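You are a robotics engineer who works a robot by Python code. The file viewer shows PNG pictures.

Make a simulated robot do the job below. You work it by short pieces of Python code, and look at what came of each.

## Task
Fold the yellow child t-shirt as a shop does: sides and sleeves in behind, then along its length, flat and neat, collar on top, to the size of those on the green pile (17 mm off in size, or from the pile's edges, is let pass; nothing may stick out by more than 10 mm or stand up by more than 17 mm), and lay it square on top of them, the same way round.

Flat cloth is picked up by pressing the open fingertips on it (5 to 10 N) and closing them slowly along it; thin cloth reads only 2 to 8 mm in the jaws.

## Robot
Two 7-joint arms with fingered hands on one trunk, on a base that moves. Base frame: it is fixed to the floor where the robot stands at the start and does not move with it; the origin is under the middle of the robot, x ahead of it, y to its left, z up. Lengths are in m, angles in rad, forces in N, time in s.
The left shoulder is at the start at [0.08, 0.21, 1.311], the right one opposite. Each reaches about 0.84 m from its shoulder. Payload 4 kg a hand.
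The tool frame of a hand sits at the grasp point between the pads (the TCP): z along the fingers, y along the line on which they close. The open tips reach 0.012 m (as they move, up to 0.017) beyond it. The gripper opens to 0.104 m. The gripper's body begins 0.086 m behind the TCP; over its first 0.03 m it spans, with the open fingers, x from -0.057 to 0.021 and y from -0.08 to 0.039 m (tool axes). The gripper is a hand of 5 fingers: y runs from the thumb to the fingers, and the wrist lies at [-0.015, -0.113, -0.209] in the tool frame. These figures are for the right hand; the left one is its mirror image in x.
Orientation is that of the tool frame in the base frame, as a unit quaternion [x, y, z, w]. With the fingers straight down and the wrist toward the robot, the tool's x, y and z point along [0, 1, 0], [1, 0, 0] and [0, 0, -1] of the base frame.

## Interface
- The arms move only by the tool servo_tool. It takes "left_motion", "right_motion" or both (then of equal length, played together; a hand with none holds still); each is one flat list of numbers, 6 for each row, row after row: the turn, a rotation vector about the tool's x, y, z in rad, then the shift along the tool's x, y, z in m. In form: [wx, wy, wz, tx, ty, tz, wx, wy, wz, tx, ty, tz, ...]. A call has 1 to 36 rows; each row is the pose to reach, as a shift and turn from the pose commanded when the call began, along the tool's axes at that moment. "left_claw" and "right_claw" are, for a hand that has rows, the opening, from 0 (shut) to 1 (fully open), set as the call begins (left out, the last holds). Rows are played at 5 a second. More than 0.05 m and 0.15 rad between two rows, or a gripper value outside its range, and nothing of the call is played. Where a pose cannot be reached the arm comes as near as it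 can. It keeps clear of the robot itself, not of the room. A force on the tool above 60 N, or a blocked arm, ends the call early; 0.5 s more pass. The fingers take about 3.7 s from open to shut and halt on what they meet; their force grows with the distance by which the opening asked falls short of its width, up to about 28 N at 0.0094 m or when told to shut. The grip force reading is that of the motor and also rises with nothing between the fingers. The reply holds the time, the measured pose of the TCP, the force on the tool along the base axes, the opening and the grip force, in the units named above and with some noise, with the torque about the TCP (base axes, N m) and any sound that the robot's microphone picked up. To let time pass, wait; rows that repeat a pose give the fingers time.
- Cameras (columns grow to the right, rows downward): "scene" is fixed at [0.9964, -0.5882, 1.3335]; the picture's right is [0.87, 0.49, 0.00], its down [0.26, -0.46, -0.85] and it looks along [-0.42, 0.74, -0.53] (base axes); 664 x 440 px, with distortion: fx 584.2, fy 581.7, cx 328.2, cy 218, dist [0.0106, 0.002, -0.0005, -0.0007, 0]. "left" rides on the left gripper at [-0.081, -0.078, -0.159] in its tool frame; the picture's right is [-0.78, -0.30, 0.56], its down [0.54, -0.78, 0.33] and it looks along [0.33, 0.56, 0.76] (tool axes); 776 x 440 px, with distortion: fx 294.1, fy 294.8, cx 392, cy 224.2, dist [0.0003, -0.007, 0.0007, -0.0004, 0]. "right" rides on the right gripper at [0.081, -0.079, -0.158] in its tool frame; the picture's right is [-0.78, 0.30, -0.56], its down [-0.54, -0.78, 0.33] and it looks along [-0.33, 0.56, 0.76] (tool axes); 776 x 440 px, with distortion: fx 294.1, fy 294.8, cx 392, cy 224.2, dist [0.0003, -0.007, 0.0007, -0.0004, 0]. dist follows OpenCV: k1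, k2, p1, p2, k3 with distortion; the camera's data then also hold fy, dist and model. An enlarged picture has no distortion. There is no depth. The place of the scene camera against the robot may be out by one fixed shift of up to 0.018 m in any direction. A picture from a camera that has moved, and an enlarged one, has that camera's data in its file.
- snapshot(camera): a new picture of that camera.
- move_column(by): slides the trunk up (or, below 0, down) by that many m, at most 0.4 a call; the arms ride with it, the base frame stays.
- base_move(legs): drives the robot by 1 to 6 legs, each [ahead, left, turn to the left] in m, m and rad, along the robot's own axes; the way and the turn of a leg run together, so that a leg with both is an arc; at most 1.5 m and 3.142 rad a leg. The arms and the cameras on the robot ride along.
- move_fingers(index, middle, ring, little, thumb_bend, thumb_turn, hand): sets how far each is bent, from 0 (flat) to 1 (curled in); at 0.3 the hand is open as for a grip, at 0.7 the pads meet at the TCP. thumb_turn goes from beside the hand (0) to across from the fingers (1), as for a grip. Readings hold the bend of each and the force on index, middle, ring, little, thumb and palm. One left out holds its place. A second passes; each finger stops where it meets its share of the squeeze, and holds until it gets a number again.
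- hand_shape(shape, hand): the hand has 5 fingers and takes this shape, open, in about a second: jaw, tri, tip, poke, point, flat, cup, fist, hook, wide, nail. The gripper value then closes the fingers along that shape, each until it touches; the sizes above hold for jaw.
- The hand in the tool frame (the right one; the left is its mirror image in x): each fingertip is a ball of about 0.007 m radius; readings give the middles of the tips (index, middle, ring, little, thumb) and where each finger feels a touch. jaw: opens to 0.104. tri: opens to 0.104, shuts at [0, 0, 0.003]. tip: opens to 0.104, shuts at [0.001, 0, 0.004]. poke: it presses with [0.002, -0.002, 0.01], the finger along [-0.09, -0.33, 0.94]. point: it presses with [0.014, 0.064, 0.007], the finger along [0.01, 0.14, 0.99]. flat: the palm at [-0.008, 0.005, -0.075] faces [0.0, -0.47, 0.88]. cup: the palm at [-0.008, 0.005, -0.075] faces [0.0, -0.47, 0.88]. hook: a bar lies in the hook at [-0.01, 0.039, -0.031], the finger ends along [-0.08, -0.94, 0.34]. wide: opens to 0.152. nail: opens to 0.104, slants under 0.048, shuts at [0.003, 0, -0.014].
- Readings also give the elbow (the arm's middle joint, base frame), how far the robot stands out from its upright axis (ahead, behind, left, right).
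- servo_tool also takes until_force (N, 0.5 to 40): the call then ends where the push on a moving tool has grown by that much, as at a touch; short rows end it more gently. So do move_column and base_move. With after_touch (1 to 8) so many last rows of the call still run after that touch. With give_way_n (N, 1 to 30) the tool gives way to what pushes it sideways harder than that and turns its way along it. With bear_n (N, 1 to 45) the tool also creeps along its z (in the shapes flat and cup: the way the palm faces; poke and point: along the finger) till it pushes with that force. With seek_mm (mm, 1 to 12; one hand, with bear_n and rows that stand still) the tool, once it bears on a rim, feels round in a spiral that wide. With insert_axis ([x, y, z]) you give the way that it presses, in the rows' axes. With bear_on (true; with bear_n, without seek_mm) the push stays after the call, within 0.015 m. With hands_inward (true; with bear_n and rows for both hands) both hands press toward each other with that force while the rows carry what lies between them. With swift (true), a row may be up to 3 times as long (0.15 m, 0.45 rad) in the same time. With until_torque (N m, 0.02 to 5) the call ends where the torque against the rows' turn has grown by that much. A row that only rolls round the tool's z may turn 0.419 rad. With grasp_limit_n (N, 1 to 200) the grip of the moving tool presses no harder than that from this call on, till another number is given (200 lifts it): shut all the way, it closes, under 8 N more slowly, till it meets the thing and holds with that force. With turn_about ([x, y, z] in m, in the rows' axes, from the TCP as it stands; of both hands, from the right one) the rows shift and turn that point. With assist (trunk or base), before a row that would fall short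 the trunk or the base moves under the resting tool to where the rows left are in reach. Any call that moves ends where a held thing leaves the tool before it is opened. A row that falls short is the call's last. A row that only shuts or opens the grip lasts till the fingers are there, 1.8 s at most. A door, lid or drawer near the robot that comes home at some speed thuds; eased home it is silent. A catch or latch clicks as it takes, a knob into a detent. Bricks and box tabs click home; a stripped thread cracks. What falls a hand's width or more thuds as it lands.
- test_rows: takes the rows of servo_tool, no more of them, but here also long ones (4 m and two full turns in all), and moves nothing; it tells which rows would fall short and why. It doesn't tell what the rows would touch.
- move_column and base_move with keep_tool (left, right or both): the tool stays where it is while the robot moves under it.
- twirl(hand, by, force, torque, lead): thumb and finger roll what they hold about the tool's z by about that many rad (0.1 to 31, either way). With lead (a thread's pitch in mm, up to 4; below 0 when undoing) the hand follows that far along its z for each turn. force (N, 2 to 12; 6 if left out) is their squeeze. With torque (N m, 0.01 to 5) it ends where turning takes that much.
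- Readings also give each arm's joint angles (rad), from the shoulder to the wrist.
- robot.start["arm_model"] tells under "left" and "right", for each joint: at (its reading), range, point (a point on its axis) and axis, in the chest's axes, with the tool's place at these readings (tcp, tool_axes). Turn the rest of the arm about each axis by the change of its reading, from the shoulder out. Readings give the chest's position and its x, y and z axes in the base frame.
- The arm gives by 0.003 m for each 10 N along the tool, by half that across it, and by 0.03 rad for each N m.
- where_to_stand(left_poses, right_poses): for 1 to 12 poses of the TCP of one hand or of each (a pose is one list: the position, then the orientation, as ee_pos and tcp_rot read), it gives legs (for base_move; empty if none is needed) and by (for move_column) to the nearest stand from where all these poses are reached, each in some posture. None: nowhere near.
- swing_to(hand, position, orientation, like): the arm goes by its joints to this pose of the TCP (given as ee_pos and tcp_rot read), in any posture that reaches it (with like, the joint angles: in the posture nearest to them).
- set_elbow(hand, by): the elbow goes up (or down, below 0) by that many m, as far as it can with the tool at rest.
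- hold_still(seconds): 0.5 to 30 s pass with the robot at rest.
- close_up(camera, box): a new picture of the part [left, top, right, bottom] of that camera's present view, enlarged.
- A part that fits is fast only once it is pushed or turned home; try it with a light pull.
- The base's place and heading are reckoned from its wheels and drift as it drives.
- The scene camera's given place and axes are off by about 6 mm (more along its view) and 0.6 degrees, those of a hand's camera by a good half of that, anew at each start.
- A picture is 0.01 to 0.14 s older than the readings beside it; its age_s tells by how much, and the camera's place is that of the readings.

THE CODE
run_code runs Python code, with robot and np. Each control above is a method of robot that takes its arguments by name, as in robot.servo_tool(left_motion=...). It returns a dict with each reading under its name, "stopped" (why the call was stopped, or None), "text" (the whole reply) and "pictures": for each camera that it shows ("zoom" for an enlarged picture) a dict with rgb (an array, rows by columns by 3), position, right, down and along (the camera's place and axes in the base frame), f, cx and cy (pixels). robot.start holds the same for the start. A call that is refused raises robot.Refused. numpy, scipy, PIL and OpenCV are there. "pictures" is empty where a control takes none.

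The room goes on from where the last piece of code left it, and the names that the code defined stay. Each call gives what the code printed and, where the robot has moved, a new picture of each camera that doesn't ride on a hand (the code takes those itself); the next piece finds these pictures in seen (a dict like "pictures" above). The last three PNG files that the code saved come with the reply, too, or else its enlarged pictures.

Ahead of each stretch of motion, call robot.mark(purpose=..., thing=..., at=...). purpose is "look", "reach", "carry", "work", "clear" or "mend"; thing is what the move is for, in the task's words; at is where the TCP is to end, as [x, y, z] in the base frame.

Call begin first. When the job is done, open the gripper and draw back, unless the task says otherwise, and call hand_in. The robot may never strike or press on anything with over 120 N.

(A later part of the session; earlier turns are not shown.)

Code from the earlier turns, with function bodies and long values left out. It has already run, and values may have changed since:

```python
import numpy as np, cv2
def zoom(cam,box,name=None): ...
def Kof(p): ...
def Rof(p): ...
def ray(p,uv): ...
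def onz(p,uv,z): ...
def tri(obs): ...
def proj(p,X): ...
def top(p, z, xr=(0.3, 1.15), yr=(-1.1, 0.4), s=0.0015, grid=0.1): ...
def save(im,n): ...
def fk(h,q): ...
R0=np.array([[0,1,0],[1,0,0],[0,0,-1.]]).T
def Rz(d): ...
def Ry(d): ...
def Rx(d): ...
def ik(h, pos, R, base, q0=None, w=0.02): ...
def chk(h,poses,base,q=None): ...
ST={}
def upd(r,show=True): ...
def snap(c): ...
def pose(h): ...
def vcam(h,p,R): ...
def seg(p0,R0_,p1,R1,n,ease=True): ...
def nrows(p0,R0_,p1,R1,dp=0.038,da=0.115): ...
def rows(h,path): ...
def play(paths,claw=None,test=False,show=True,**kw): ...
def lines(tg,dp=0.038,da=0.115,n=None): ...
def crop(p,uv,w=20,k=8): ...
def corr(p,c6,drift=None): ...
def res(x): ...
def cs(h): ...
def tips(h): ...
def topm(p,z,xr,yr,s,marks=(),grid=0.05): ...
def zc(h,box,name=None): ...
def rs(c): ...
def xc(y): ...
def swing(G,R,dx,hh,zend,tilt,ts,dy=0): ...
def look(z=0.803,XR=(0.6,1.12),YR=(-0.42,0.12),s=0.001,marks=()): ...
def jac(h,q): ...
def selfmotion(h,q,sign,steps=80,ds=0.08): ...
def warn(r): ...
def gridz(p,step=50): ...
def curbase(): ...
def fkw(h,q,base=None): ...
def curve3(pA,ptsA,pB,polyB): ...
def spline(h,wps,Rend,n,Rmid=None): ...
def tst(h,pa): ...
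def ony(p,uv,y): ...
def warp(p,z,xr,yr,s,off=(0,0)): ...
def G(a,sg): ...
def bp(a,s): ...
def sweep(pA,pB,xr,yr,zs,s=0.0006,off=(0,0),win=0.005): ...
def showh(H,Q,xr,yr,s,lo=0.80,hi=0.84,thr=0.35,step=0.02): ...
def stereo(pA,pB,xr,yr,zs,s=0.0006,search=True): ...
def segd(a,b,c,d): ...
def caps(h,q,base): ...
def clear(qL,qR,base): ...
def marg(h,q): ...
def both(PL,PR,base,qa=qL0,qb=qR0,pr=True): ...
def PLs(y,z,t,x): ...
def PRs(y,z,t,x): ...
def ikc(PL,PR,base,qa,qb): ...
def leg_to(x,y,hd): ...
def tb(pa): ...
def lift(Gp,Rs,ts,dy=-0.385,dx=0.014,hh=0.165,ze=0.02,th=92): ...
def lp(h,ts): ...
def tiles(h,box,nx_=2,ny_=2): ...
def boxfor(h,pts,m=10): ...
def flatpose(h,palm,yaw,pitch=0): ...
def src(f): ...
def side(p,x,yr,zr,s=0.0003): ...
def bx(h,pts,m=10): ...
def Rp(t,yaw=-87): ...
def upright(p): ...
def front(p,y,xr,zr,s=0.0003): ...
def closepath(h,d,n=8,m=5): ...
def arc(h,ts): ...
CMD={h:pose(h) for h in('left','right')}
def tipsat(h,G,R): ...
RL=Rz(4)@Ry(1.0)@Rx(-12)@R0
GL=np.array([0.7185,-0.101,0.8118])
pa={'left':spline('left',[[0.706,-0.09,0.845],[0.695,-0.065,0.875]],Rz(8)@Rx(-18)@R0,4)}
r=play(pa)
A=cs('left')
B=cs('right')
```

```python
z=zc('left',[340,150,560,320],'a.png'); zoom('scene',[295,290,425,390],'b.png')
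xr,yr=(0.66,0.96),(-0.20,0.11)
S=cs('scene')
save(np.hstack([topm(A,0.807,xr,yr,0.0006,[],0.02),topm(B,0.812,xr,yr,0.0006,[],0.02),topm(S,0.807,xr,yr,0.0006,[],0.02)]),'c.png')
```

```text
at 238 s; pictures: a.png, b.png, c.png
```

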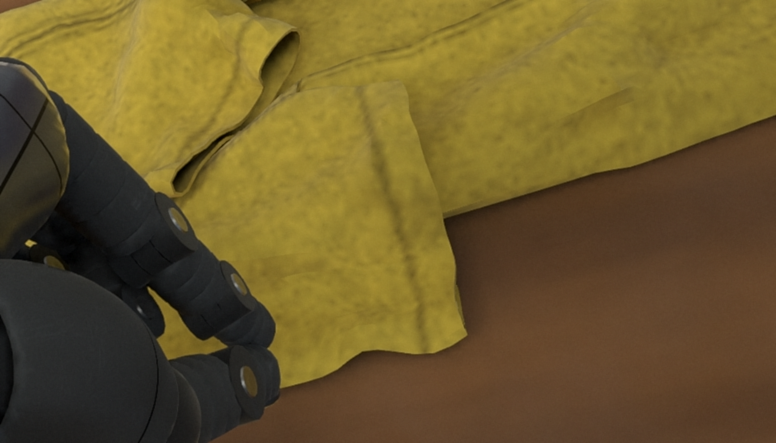

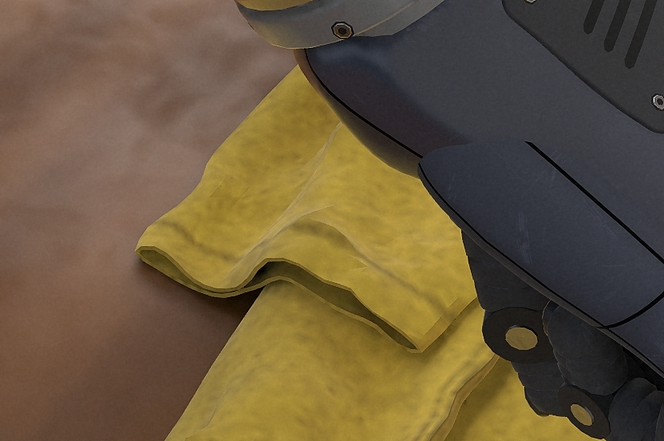

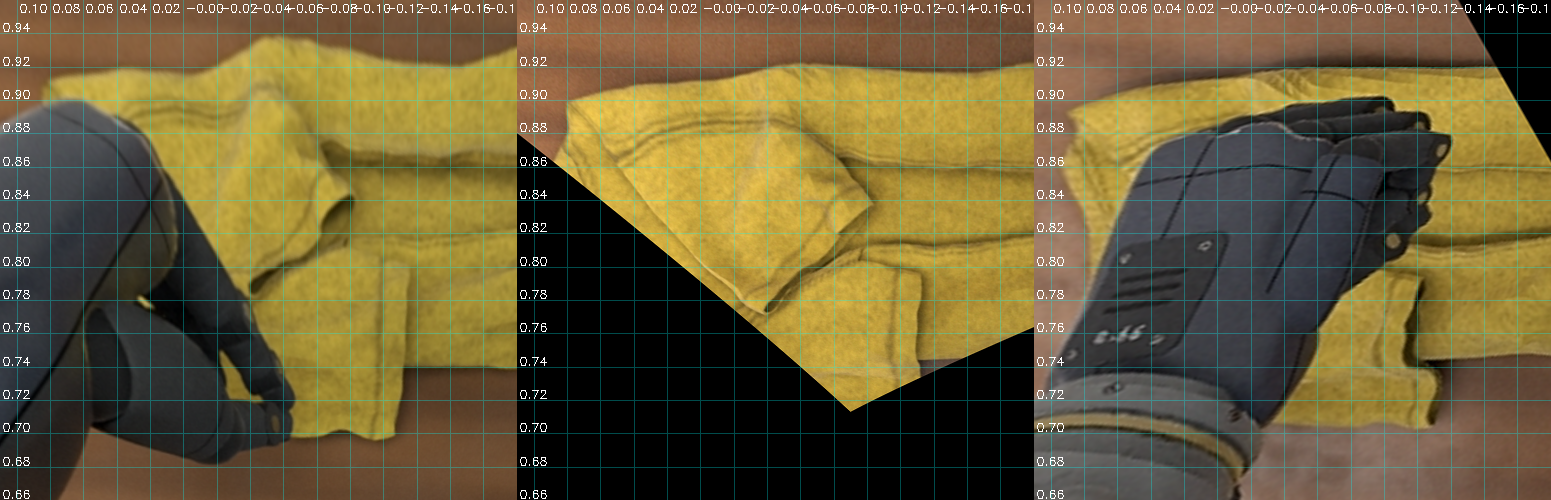

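```python
RL=Rz(2)@Ry(-2.5)@Rx(-12)@R0; GL=np.array([0.7065,-0.096,0.8112])
pa={'left':spline('left',[GL+[-0.002,0.005,0.022],GL],RL,7)}
print(tb(pa))
robot.mark(purpose='mend',thing='yellow t-shirt near sleeve',at=[float(x) for x in GL])
r=play(pa,claw={'left':0.235}); warn(r)
print(tips('left')[[0,4]],ST['left_touch'])
z=zc('left',[330,200,530,330],'a.png'); zoom('scene',[290,280,400,380],'b.png')
```

```text
every row is in reach
left fingertips at the last pose, as now bent (base frame): [[0.71, -0.099, 0.808], [0.7, -0.077, 0.856], [0.696, -0.06, 0.86], [0.694, -0.047, 0.865], [0.699, -0.096, 0.808]]
t 242.2 stopped: None
  left [0.7064, -0.0959, 0.8139] F [-2.2, -0.2, 8.0] open 0.0277 grip 0.1 elbow [0.341, 0.112, 0.914] ff [0.0, 0.1, 0.1, 0.1, 5.1, 0.0]
  right [0.8842, -0.215, 0.925] F [0.8, 1.5, 0.3] open 0.0215 grip 0.1 elbow [0.717, -0.544, 1.234] ff [0.1, 0.0, 0.0, 0.1, 0.1, 0.0]
   left off target [-0.0001  0.0001  0.0027] 0.003
[]
[[ 0.7269 -0.0955  0.8105]
 [ 0.6856 -0.0964  0.8094]] [None, None, None, None, [0.006, -0.022, 0.0105]]
at 242 s; pictures: scene, a.png, b.png
```

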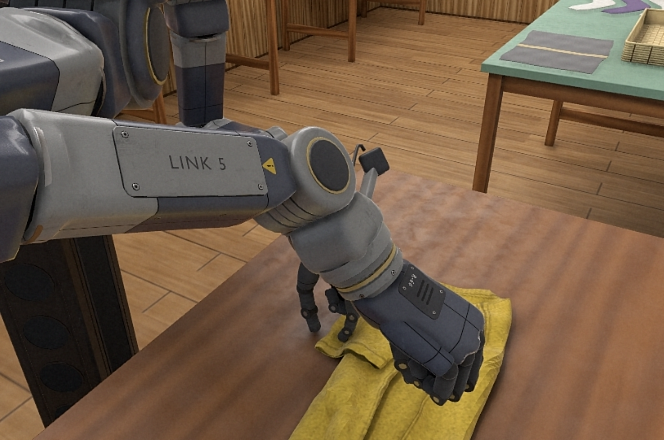

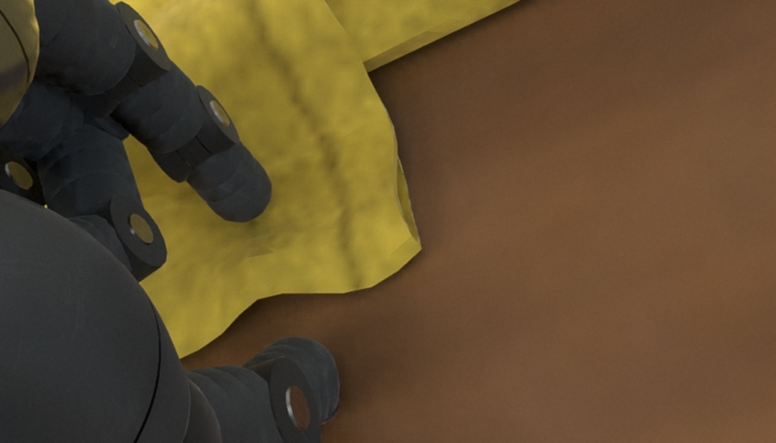

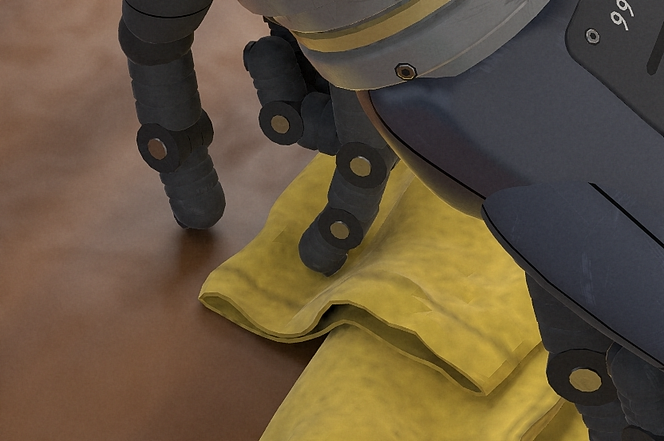

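```python
p,R=CMD['left']
pa={'left':[(p+np.array([0.0075,0,-0.0014])*min(1,(i+1)/3),Ry(-2.5*min(1,(i+1)/3))@R) for i in range(4)]}
r=play(pa,claw={'left':0.115}); warn(r)
print(tips('left')[[0,4]],ST['left_touch'])
z=zc('left',[330,200,530,330],'a.png'); zoom('scene',[300,305,380,375],'b.png')
```

```text
t 243.5 stopped: None
  left [0.7137, -0.0965, 0.812] F [-4.3, -1.3, 6.0] open 0.0125 grip 5.8 elbow [0.339, 0.113, 0.914] ff [0.0, 0.1, 0.0, 0.0, 4.3, 0.0]
  right [0.8841, -0.2151, 0.9251] F [0.5, 1.3, 0.2] open 0.0215 grip 0.1 elbow [0.717, -0.544, 1.235] ff [0.1, 0.0, 0.1, 0.1, 0.0, 0.0]
   left off target [-0.0002 -0.0006 -0.0005] 0.004
[]
[[ 0.7211 -0.0997  0.8105]
 [ 0.7064 -0.0986  0.8102]] [None, None, None, None, [0.0057, -0.0096, 0.0097]]
at 243 s; pictures: scene, a.png, b.png
```

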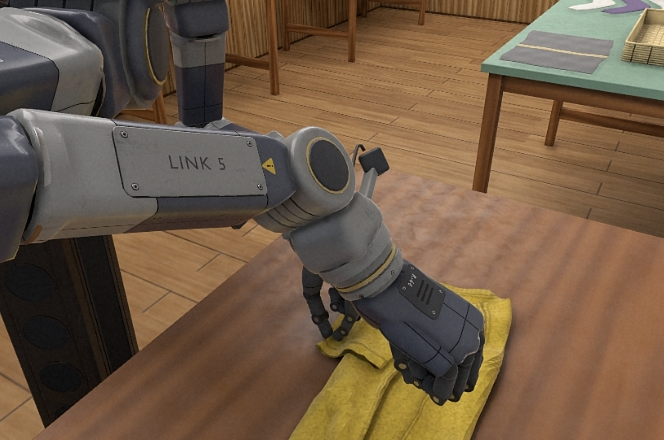

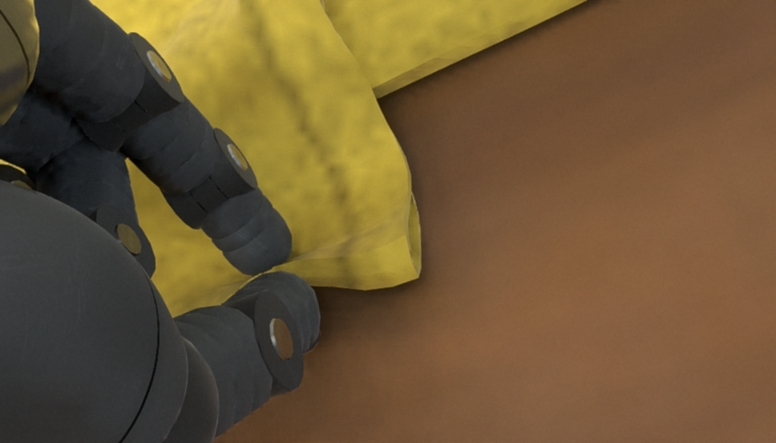

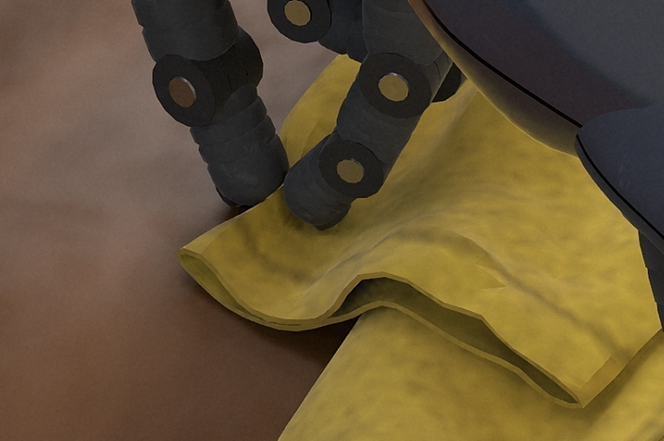

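```python
pa={'left':closepath('left',[0.001,0,0.0],n=5,m=3)}
r=play(pa,claw={'left':0.008},grasp_limit_n=7); warn(r)
print(ST['left_fingertips'])
pa=lines({'left':(np.array([0.708,-0.090,0.842]),Rz(4)@Ry(-3)@Rx(-14)@R0)},n=3)
r=play(pa); warn(r)
print(ST['left_fingertips'])
z=zc('left',[330,180,580,330],'a.png'); zoom('scene',[290,270,400,380],'b.png')
```

```text
t 244.6 stopped: None
  left [0.7145, -0.0965, 0.8123] F [-4.6, -0.9, 6.5] open 0.0094 grip 7.1 elbow [0.339, 0.113, 0.914] ff [0.0, 0.1, 0.0, 0.0, 5.0, 0.0]
  right [0.8841, -0.215, 0.9251] F [0.4, 1.4, 0.3] open 0.0215 grip 0.0 elbow [0.717, -0.544, 1.234] ff [0.0, 0.0, 0.1, 0.0, 0.1, 0.1]
   left off target [-0.0002  0.      0.0003] 0.003
[]
[[-0.0019, 0.006, 0.0031], [0.0078, -0.0032, -0.0581], [0.0254, -0.0053, -0.0651], [0.0369, -0.0062, -0.0712], [-0.0016, -0.0075, 0.0015]]
t 245.7 stopped: None
  left [0.7088, -0.0895, 0.8392] F [-1.3, -1.7, 0.0] open 0.0066 grip 3.2 elbow [0.343, 0.11, 0.914] ff [0.0, 0.1, 0.0, 0.0, 0.0, 0.1]
  right [0.8847, -0.2151, 0.9249] F [0.0, 1.2, -0.1] open 0.0215 grip 0.0 elbow [0.717, -0.544, 1.235] ff [0.0, 0.1, 0.0, 0.1, 0.1, 0.0]
   left off target [ 0.0008  0.0005 -0.0028] 0.003
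[]
[[-0.001, 0.0067, 0.003], [0.0084, -0.0039, -0.0552], [0.0247, -0.0058, -0.0622], [0.0363, -0.0074, -0.0674], [0.0, -0.0081, 0.0014]]
at 246 s; pictures: scene, a.png, b.png
```

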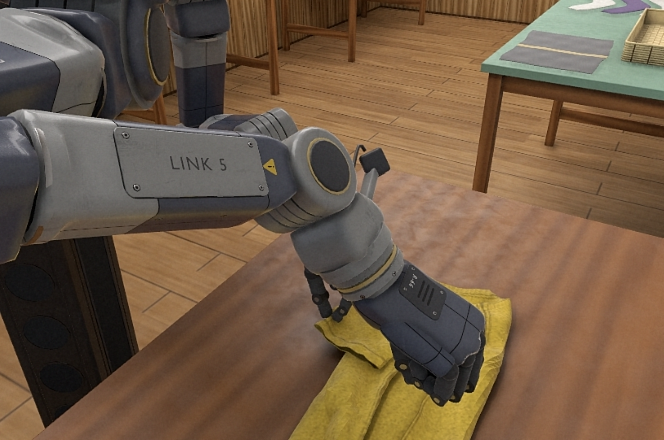

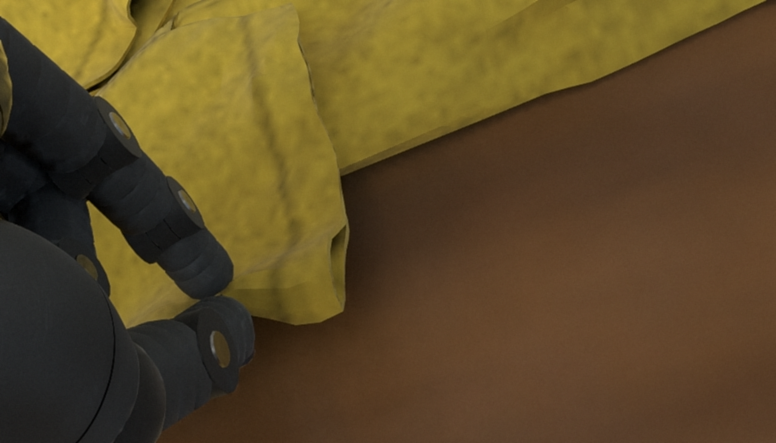

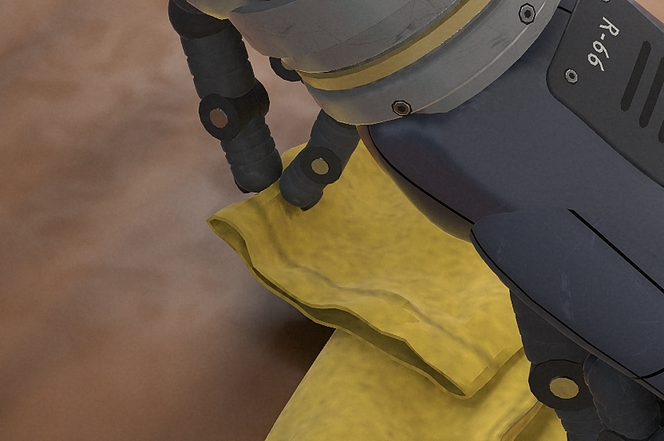

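```python
RL2=Rz(6)@Rx(-22)@R0; EL=np.array([0.668,-0.04,0.882])
RR=Rz(42)@Rx(8)@R0; GR=np.array([0.836,-0.092,0.8168])
qa,qb=np.array(ST['left_joint angles']),np.array(ST['right_joint angles'])
for d in ([0,0,0.05],[0,0,0],[-0.018,-0.018,0.005]):
    qa,qb,e,m,c=ikc((EL,RL2),(GR+d,RR),curbase(),qa,qb); print(e,m,c,clear(qa,qb,curbase()),np.round(qa,2),np.round(qb,2))
pa={'left':spline('left',[[0.688,-0.07,0.865],EL],RL2,7),'right':seg(*CMD['right'],GR+[0.003,-0.006,0.05],RR,7)}
print(tb(pa))
```

```text
7.917254905979755e-05 0.3244794714516477 0.093 ((np.float64(0.093), 'palm', 'cam'), (np.float64(0.067), 'Lupper')) [-0.59 -0.24 -0.19  2.24  0.04 -1.28  0.47] [ 1.35  1.22 -2.07  2.15  0.56 -0.85  0.99]
8.111171738724363e-05 0.32447228689878127 0.075 ((np.float64(0.075), 'palm', 'cam'), (np.float64(0.024), 'Rfing')) [-0.55 -0.24 -0.22  2.24  0.04 -1.28  0.46] [ 1.35  1.14 -2.2   2.03  0.4  -0.74  1.04]
9.892534110412066e-05 0.2707147195435513 0.081 ((np.float64(0.081), 'palm', 'cam'), (np.float64(0.029), 'Rfing')) [-0.55 -0.24 -0.22  2.24  0.04 -1.28  0.46] [ 1.39  1.23 -2.29  2.11  0.31 -0.71  1.17]
every row is in reach
left fingertips at the last pose, as now bent (base frame): [[0.675, -0.041, 0.88], [0.661, -0.013, 0.929], [0.657, 0.005, 0.93], [0.655, 0.019, 0.932], [0.66, -0.042, 0.88]]
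right fingertips at the last pose, as now bent (base frame): [[0.852, -0.086, 0.863], [0.847, -0.111, 0.912], [0.856, -0.127, 0.919], [0.863, -0.137, 0.923], [0.825, -0.111, 0.864]]
at 246 s; pictures: scene
```

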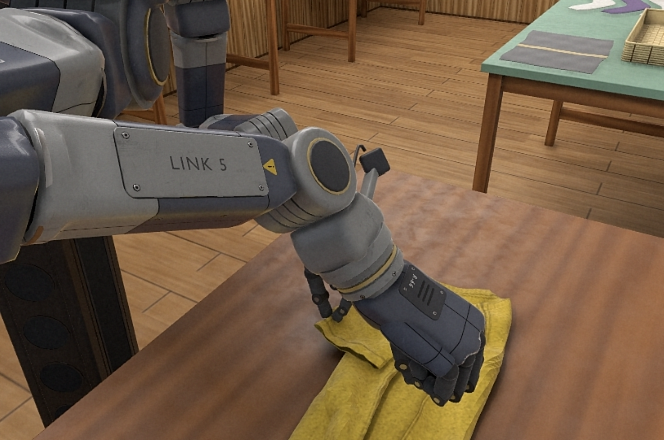

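```python
robot.mark(purpose='reach',thing='yellow t-shirt far sleeve cuff',at=[float(x) for x in GR])
r=play(pa); warn(r); print(ST['left_fingertips'])
A=cs('left');B=cs('right')
save(np.vstack([A['rgb'],B['rgb']]),'a.png')
mk=list(tipsat('right',GR,RR)); print(np.round(mk,4))
xr,yr=(0.70,0.96),(-0.18,0.08)
save(np.hstack([topm(A,0.812,xr,yr,0.0005,mk,0.02),topm(B,0.812,xr,yr,0.0005,mk,0.02)]),'b.png')
z=zc('right',[150,150,480,340],'c.png')
```

```text
t 247.8 stopped: None
  left [0.6673, -0.0403, 0.8823] F [-2.1, -3.1, -0.4] open 0.0035 grip 3.1 elbow [0.296, 0.128, 0.925] ff [0.0, 0.0, 0.0, 0.0, 0.1, 0.1]
  right [0.8397, -0.0988, 0.8664] F [1.0, 0.3, 0.6] open 0.0215 grip 0.0 elbow [0.802, -0.483, 1.188] ff [0.0, 0.0, 0.1, 0.0, 0.0, 0.0]
   left off target [-0.0007 -0.0003  0.0003] 0.009
   right off target [ 0.0007 -0.0008 -0.0004] 0.008
[]
[[-0.001, 0.007, 0.0045], [0.0075, -0.0028, -0.0541], [0.0247, -0.0058, -0.0622], [0.0375, -0.0075, -0.0679], [0.0, -0.0081, 0.0014]]
[[ 0.8491 -0.0792  0.8132]
 [ 0.8209 -0.1045  0.8141]]
at 248 s; pictures: scene, a.png, b.png, c.png
```

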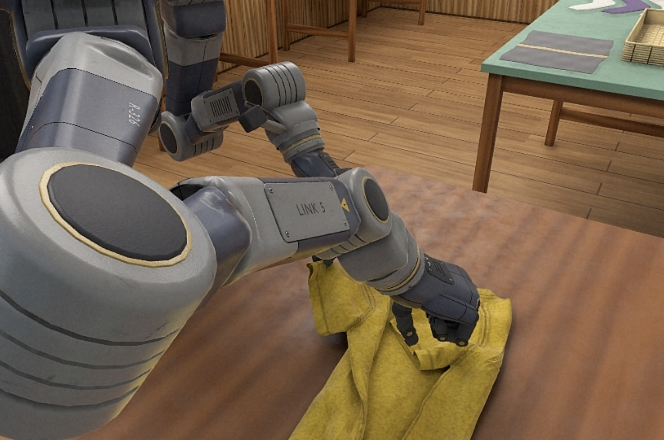

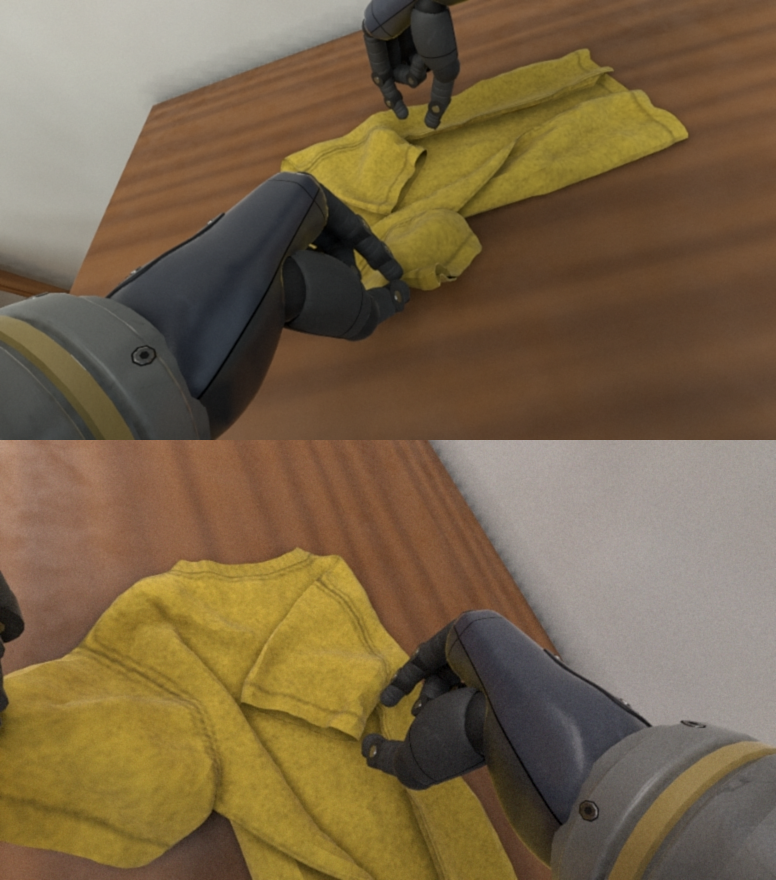

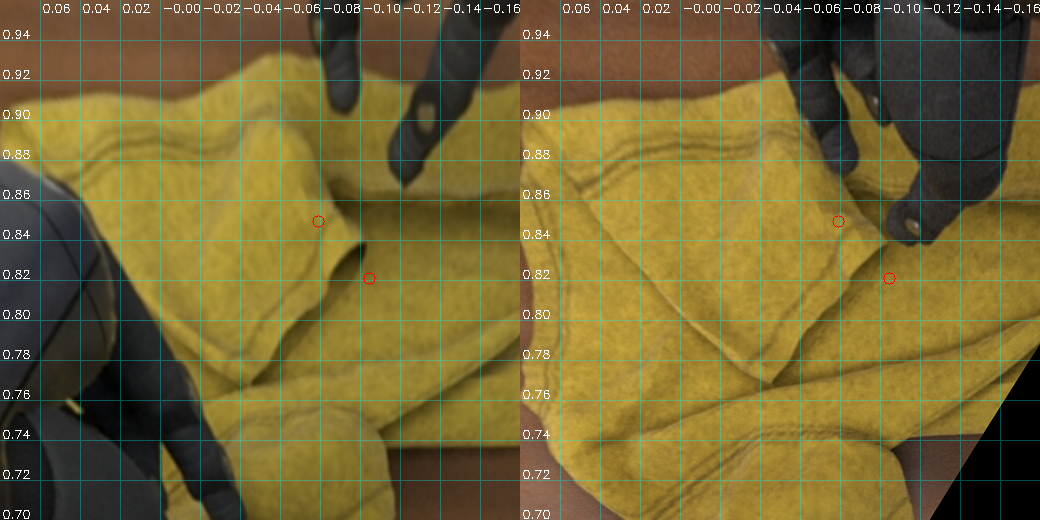

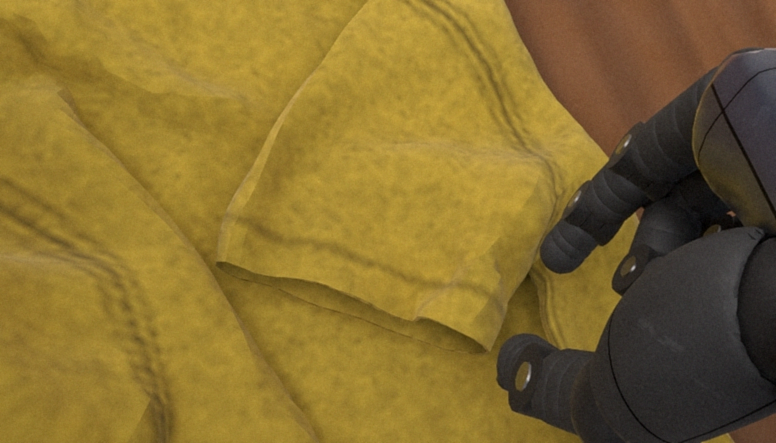

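```python
GR=np.array([0.8315,-0.087,0.8168])
pa=lines({'right':(GR,RR)},n=4)
r=play(pa); warn(r)
pa={'right':closepath('right',[0.002,0.002,0.0],n=6,m=3)}
r=play(pa,claw={'right':0.008},grasp_limit_n=8.5); warn(r); print(ST['right_fingertips'])
robot.mark(purpose='work',thing='yellow t-shirt far sleeve: smooth',at=[0.815,-0.104,0.822])
pa={'right':spline('right',[[0.827,-0.092,0.824],[0.813,-0.104,0.824]],RR,3)}
r=play(pa); warn(r)
A=cs('left');B=cs('right')
save(np.vstack([A['rgb'],B['rgb']]),'a.png')
xr,yr=(0.70,0.96),(-0.18,0.08)
save(np.hstack([topm(A,0.812,xr,yr,0.0005,[],0.02),topm(B,0.812,xr,yr,0.0005,[],0.02)]),'b.png')
z=zc('left',[280,90,500,215],'c.png')
```

```text
t 249.3 stopped: None
  left [0.6675, -0.0397, 0.8832] F [-2.0, -2.6, -0.4] open 0.0035 grip 3.1 elbow [0.296, 0.128, 0.926] ff [0.1, 0.1, 0.0, 0.0, 0.1, 0.0]
  right [0.8316, -0.0863, 0.8171] F [0.7, -0.6, 0.5] open 0.0215 grip 0.0 elbow [0.8, -0.472, 1.137] ff [0.0, 0.0, 0.1, 0.0, 0.2, 0.0]
   right off target [0.0001 0.0007 0.0003] 0.004
[]
t 252.2 stopped: None
  left [0.6674, -0.0396, 0.8828] F [-1.8, -2.7, -0.4] open 0.0035 grip 3.1 elbow [0.295, 0.128, 0.926] ff [0.0, 0.0, 0.0, 0.0, 0.0, 0.0]
  right [0.8332, -0.0846, 0.8174] F [-0.4, 0.1, 0.2] open 0.0 grip 8.3 elbow [0.802, -0.471, 1.137] ff [0.0, 0.1, 0.0, 0.1, 0.1, 0.0]
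   right off target [-0.0004 -0.0003  0.0003] 0.0
[]
[[0.0048, 0.0054, 0.0039], [-0.0075, -0.0015, -0.0592], [-0.0242, -0.0055, -0.0647], [-0.0371, -0.007, -0.0701], [-0.0005, -0.0069, 0.0021]]
t 253.3 stopped: None
  left [0.6674, -0.0397, 0.8828] F [-1.8, -2.6, -0.5] open 0.0035 grip 3.3 elbow [0.295, 0.128, 0.926] ff [0.1, 0.0, 0.0, 0.0, 0.1, 0.0]
  right [0.8133, -0.1041, 0.8237] F [2.4, 2.4, 0.8] open 0.0 grip 8.8 elbow [0.786, -0.489, 1.142] ff [0.1, 0.0, 0.0, 0.0, 0.0, 0.1]
   right off target [ 0.0003 -0.0001 -0.0003] 0.009
[]
at 253 s; pictures: scene, a.png, b.png, c.png
```

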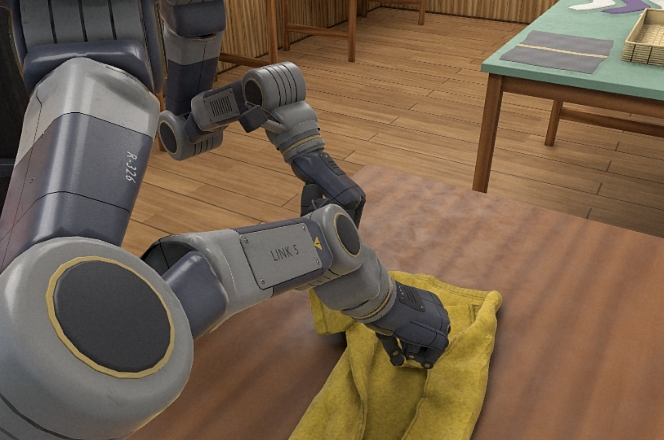

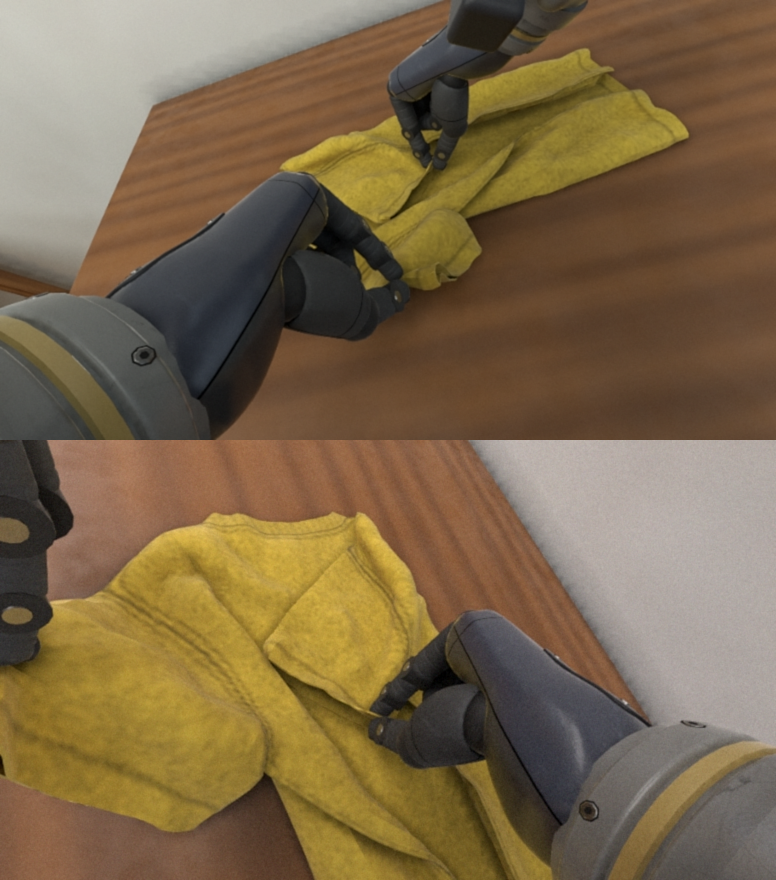

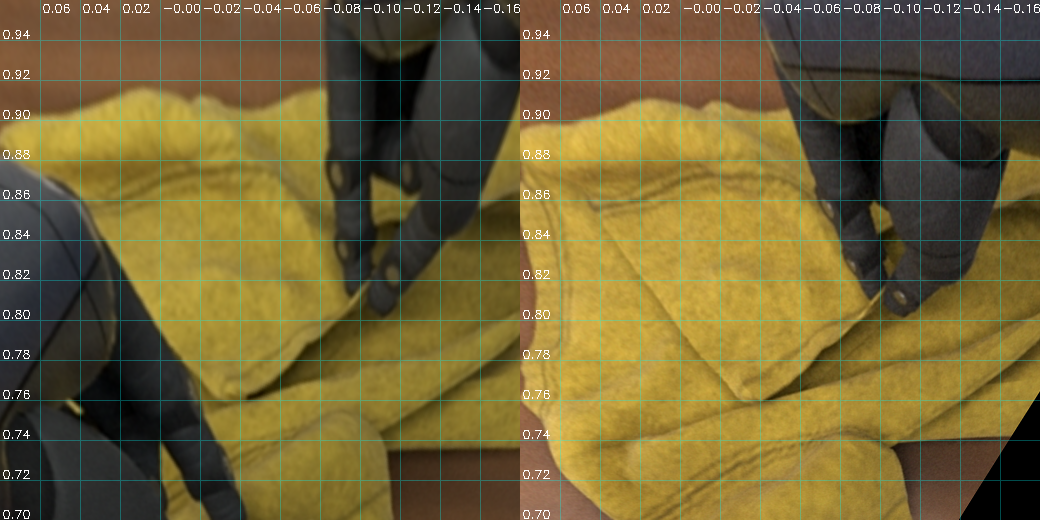

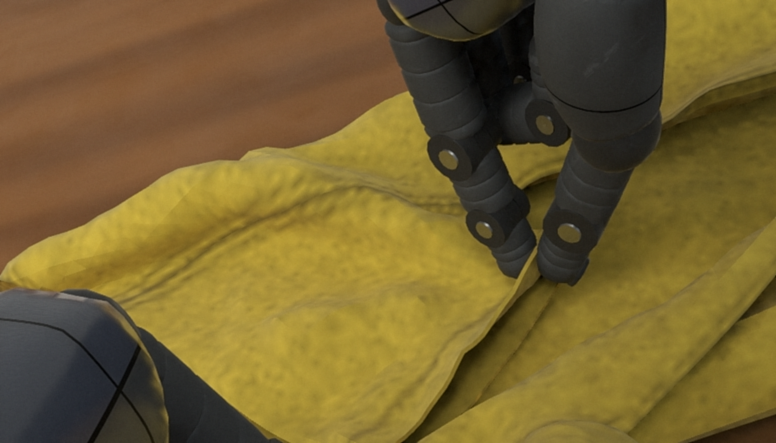

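```python
pa=lines({'right':(np.array([0.820,-0.102,0.8185]),RR)},n=2)
r=play(pa); warn(r)
robot.mark(purpose='clear',thing='yellow t-shirt far sleeve cuff',at=[0.89,-0.24,0.93])
pa={'right':closepath('right',[-0.002,-0.002,0.004],n=4,m=4)}
r=play(pa,claw={'right':0.18}); warn(r)
pa={'right':spline('right',[[0.822,-0.115,0.86],[0.90,-0.235,0.93]],Rz(14)@Rx(12)@R0,6)}
print(tb(pa))
r=play(pa); warn(r)
A=cs('left');B=cs('right')
save(np.vstack([A['rgb'],B['rgb']]),'a.png')
xr,yr=(0.70,0.96),(-0.18,0.10)
save(np.hstack([topm(A,0.812,xr,yr,0.0005,[],0.02),topm(B,0.812,xr,yr,0.0005,[],0.02)]),'b.png')
z=zc('left',[270,90,500,220],'c.png')
```

```text
t 254.1 stopped: None
  left [0.6675, -0.0397, 0.8828] F [-1.8, -2.6, -0.5] open 0.0035 grip 3.2 elbow [0.295, 0.128, 0.926] ff [0.0, 0.1, 0.0, 0.0, 0.1, 0.0]
  right [0.8199, -0.1016, 0.8186] F [-0.3, 0.8, 1.0] open 0.0 grip 7.9 elbow [0.787, -0.487, 1.139] ff [0.1, 0.0, 0.0, 0.0, 0.0, 0.1]
   right off target [-0.0001  0.0004  0.0001] 0.003
[]
t 255.2 stopped: None
  left [0.6674, -0.0397, 0.8828] F [-1.8, -2.6, -0.5] open 0.0035 grip 2.9 elbow [0.295, 0.128, 0.926] ff [0.0, 0.1, 0.0, 0.0, 0.0, 0.0]
  right [0.8181, -0.1044, 0.8227] F [1.6, 2.3, -0.6] open 0.0195 grip 0.0 elbow [0.785, -0.49, 1.142] ff [0.0, 0.0, 0.1, 0.0, 0.0, 0.0]
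   right off target [ 0.0002 -0.0008  0.0001] 0.003
[]
every row is in reach
right fingertips at the last pose, as now bent (base frame): [[0.916, -0.23, 0.925], [0.9, -0.254, 0.974], [0.902, -0.272, 0.977], [0.904, -0.284, 0.982], [0.882, -0.239, 0.926]]
t 257.0 stopped: None
  left [0.6676, -0.0398, 0.8828] F [-2.5, -3.1, 0.4] open 0.0035 grip 3.3 elbow [0.296, 0.127, 0.925] ff [0.1, 0.0, 0.0, 0.0, 0.1, 0.0]
  right [0.9013, -0.2357, 0.9295] F [-1.1, 1.1, -0.6] open 0.0195 grip 0.1 elbow [0.685, -0.548, 1.288] ff [0.0, 0.0, 0.0, 0.0, 0.0, 0.0]
   right off target [ 0.0013 -0.0007 -0.0005] 0.008
[]
at 257 s; pictures: scene, a.png, b.png, c.png
```

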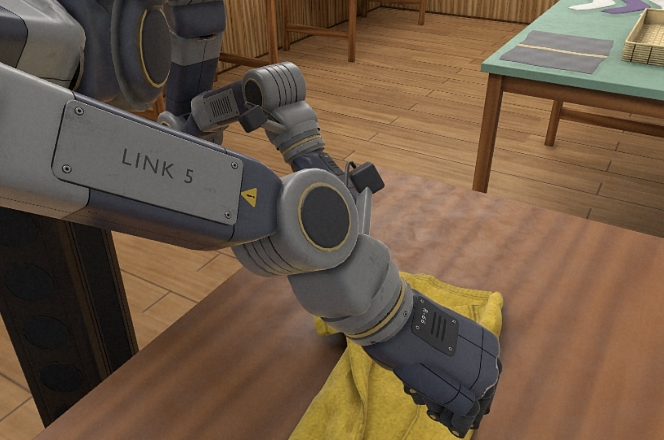

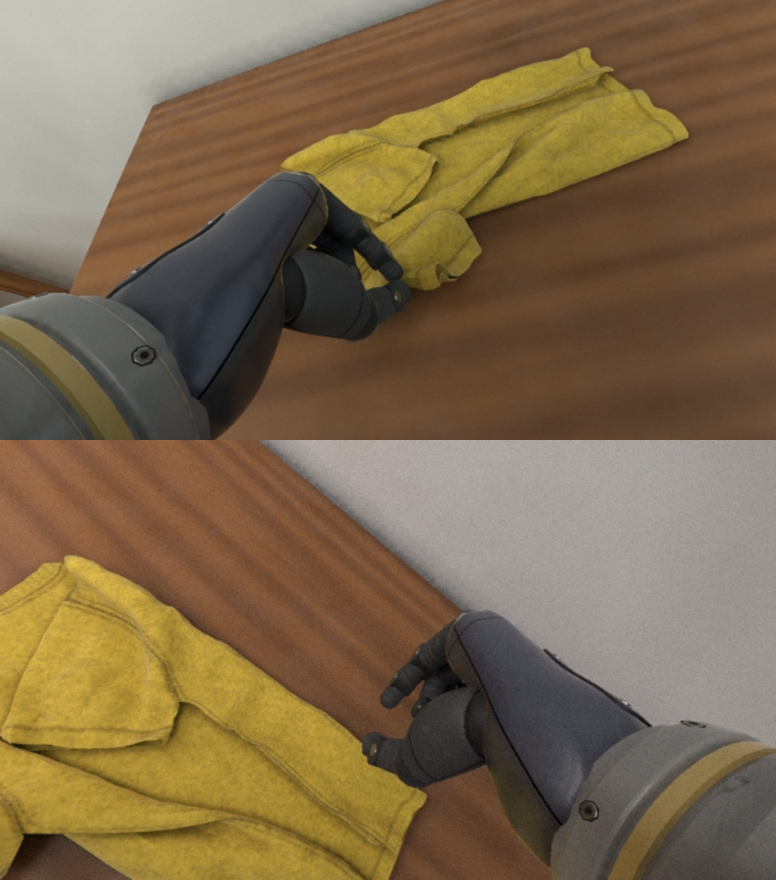

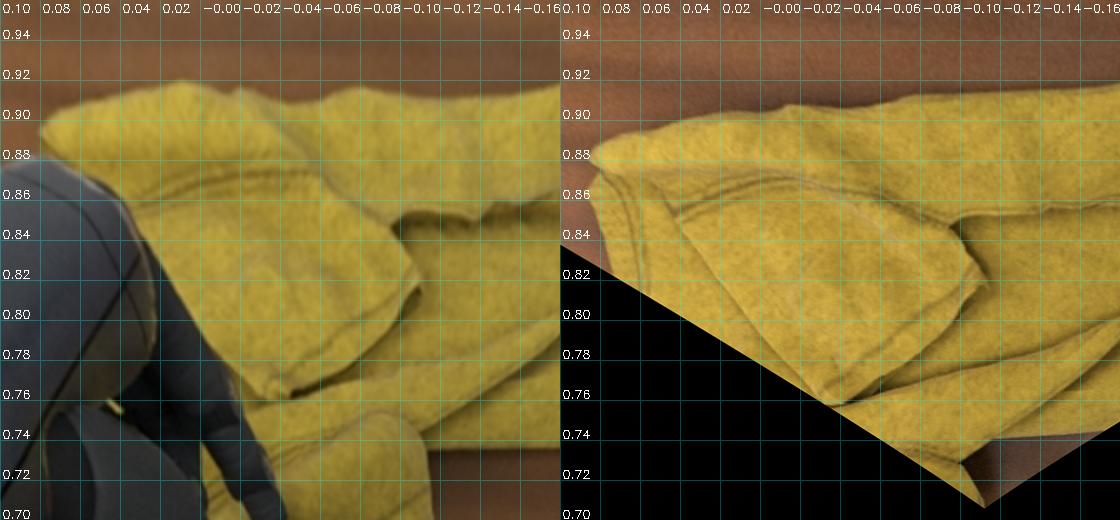

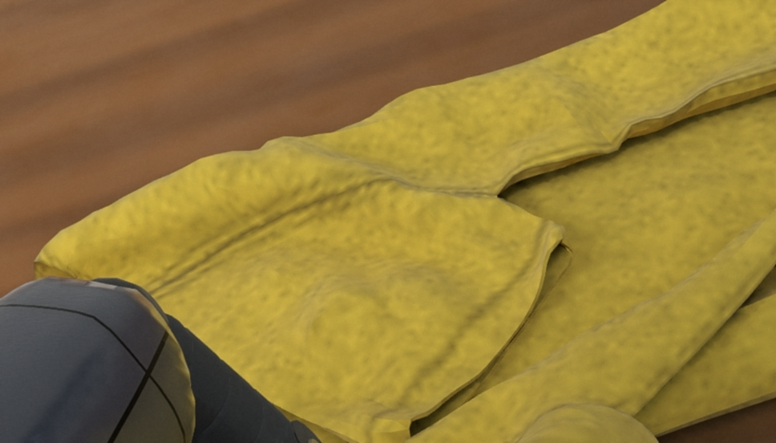

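```python
RL3=Rz(42)@Rx(-16)@R0
pa={'left':spline('left',[[0.70,-0.015,0.917],[0.765,0.003,0.922],[0.825,0.003,0.89],[0.848,-0.004,0.858]],RL3,10)}
print(tb(pa))
robot.mark(purpose='work',thing='yellow t-shirt near sleeve: fold in',at=[0.85,-0.008,0.828])
r=play(pa); warn(r); print(ST['left_fingertips'])
A=cs('left');B=cs('right')
save(np.vstack([A['rgb'],B['rgb']]),'a.png')
xr,yr=(0.68,0.96),(-0.22,0.10)
save(np.hstack([topm(A,0.812,xr,yr,0.0005,[],0.02),topm(B,0.812,xr,yr,0.0005,[],0.02)]),'b.png')
```

```text
every row is in reach
left fingertips at the last pose, as now bent (base frame): [[0.855, 0.0, 0.854], [0.831, 0.012, 0.907], [0.816, 0.024, 0.91], [0.807, 0.033, 0.911], [0.843, -0.009, 0.856]]
t 259.5 stopped: None
  left [0.8485, -0.0033, 0.8573] F [-2.5, -1.6, 2.6] open 0.0035 grip 3.2 elbow [0.455, 0.052, 0.924] ff [0.0, 0.0, 0.1, 0.1, 0.1, 0.0]
  right [0.9009, -0.2351, 0.9287] F [-0.2, 0.1, 0.1] open 0.0195 grip 0.1 elbow [0.685, -0.548, 1.287] ff [0.1, 0.0, 0.1, 0.0, 0.0, 0.0]
   left off target [ 0.0005  0.0007 -0.0007] 0.008
[]
[[-0.001, 0.007, 0.0045], [0.0075, -0.0028, -0.0541], [0.0247, -0.0058, -0.0622], [0.0375, -0.0075, -0.0679], [0.0, -0.0081, 0.0014]]
at 260 s; pictures: scene, a.png, b.png
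```

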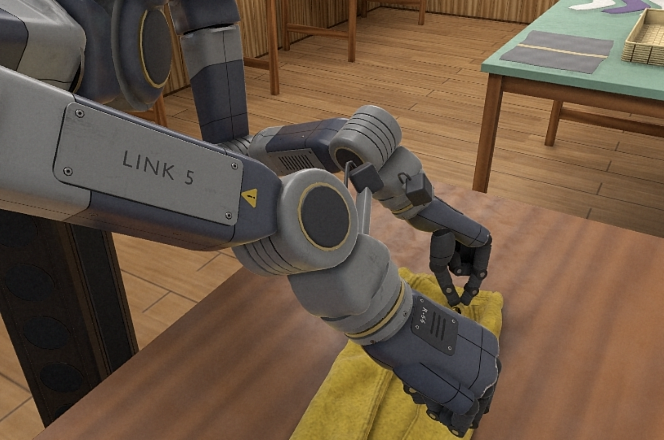

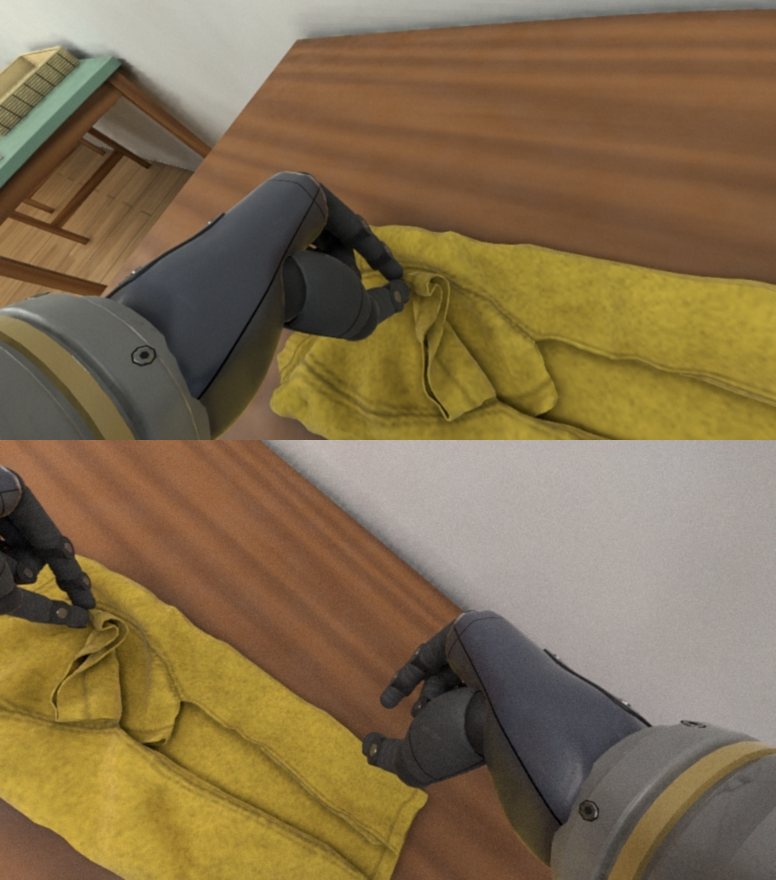

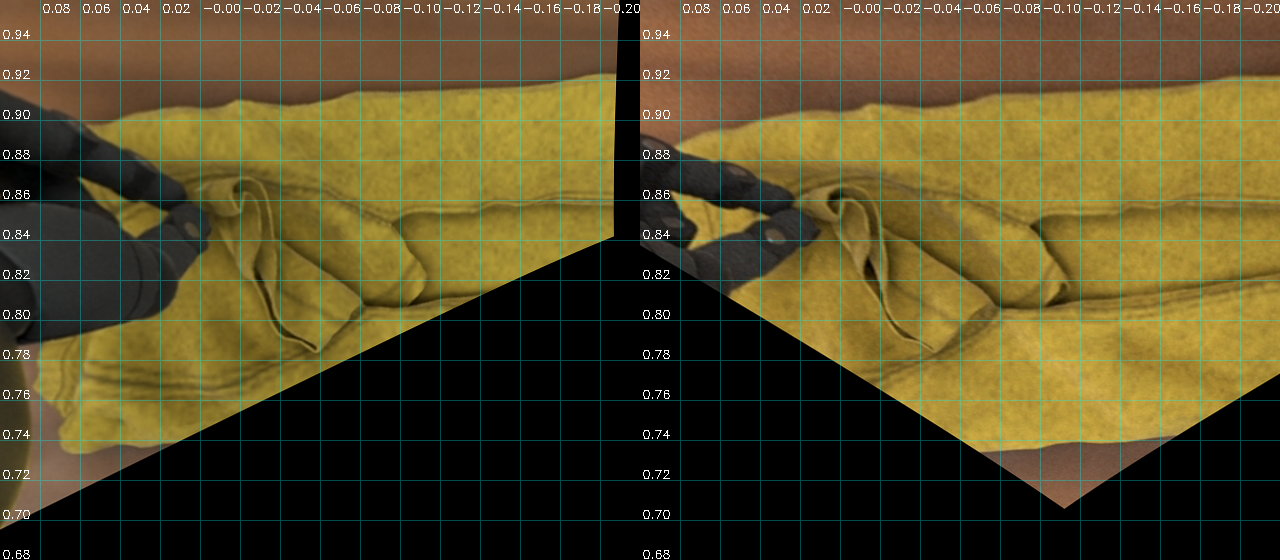

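```python
z1=zc('left',[360,240,560,440],'a.png'); z2=zc('right',[0,130,230,320],'b.png')
print(z1['position'],z2['position'])
for a,b in (((449,419),(55,281)),((496,397),(120,285)),((440,278),(122,180)),((425,357),(78,222))):
    print(tri([(A,a),(B,b)]))
```

```text
[ 0.8148 -0.0849  1.0321] [ 0.8124 -0.2149  1.1041]
(array([ 0.7872, -0.0616,  0.8369]), [0.0012, 0.0012])
(array([ 0.8077, -0.0815,  0.8155]), [0.0006, 0.0006])
(array([ 0.8581, -0.0369,  0.8607]), [0.0008, 0.0008])
(array([ 0.8167, -0.0421,  0.8521]), [0.0038, 0.0038])
at 260 s; pictures: a.png, b.png
```

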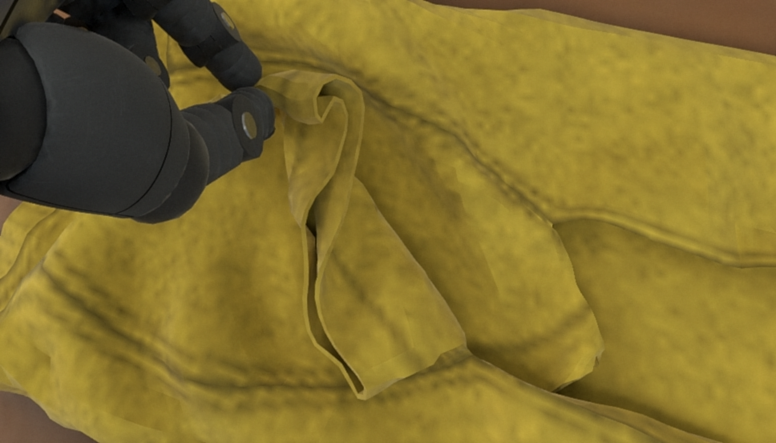

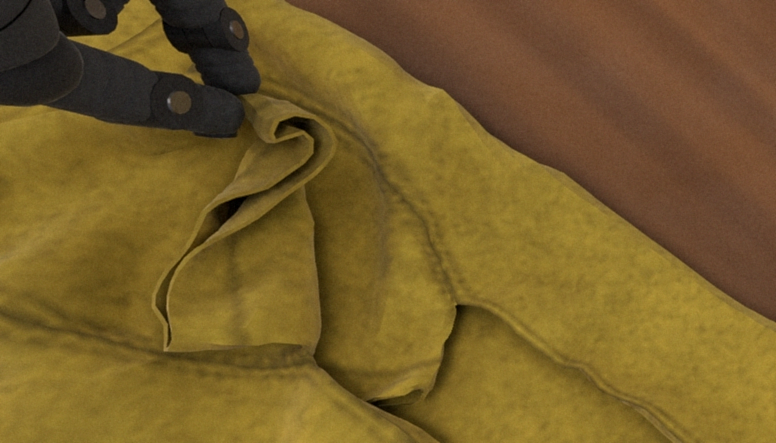

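```python
pa=lines({'left':(np.array([0.840,-0.003,0.8255]),RL3)},n=3)
r=play(pa); warn(r)
robot.mark(purpose='clear',thing='yellow t-shirt near sleeve',at=[0.80,-0.01,0.875])
pa={'left':closepath('left',[0.003,0.003,0.003],n=4,m=4)}
r=play(pa,claw={'left':0.16}); warn(r)
pa={'left':spline('left',[[0.838,0.008,0.856],[0.80,0.0,0.882]],Rz(10)@Rx(-16)@R0,4)}
r=play(pa); warn(r)
A=cs('left');B=cs('right')
save(np.vstack([A['rgb'],B['rgb']]),'a.png')
z1=zc('left',[340,200,580,380],'b.png'); z2=zc('right',[0,130,230,320],'c.png')
```

```text
t 260.8 stopped: None
  left [0.84, -0.0029, 0.8251] F [-0.3, -2.0, 1.8] open 0.0035 grip 3.5 elbow [0.436, 0.06, 0.918] ff [0.1, 0.1, 0.0, 0.1, 0.0, 0.0]
  right [0.9007, -0.235, 0.9288] F [-0.2, 0.1, 0.1] open 0.0195 grip 0.0 elbow [0.685, -0.548, 1.287] ff [0.0, 0.0, 0.0, 0.0, 0.0, 0.0]
   left off target [ 0.      0.0001 -0.0004] 0.003
[]
t 262.2 stopped: None
  left [0.8431, 0.0005, 0.8277] F [-1.8, -2.9, 0.7] open 0.0133 grip 0.0 elbow [0.439, 0.059, 0.919] ff [0.0, 0.1, 0.0, 0.0, 0.0, 0.1]
  right [0.9008, -0.2351, 0.9288] F [-0.3, 0.2, 0.2] open 0.0195 grip 0.1 elbow [0.685, -0.548, 1.287] ff [0.1, 0.1, 0.0, 0.1, 0.0, 0.0]
   left off target [ 0.0001  0.0004 -0.0004] 0.002
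[]
Traceback (most recent call last):
  File "code147", line 7, in <module>
    r=play(pa); warn(r)
  File "code10", line 22, in play
    r=upd(robot.servo_tool(**a,**kw),show)
          ~~~~~~~~~~~~~~~~^^^^^^^^^^
Refused: row 2 steps farther than a row can; nothing moved
at 262 s; pictures: scene
```

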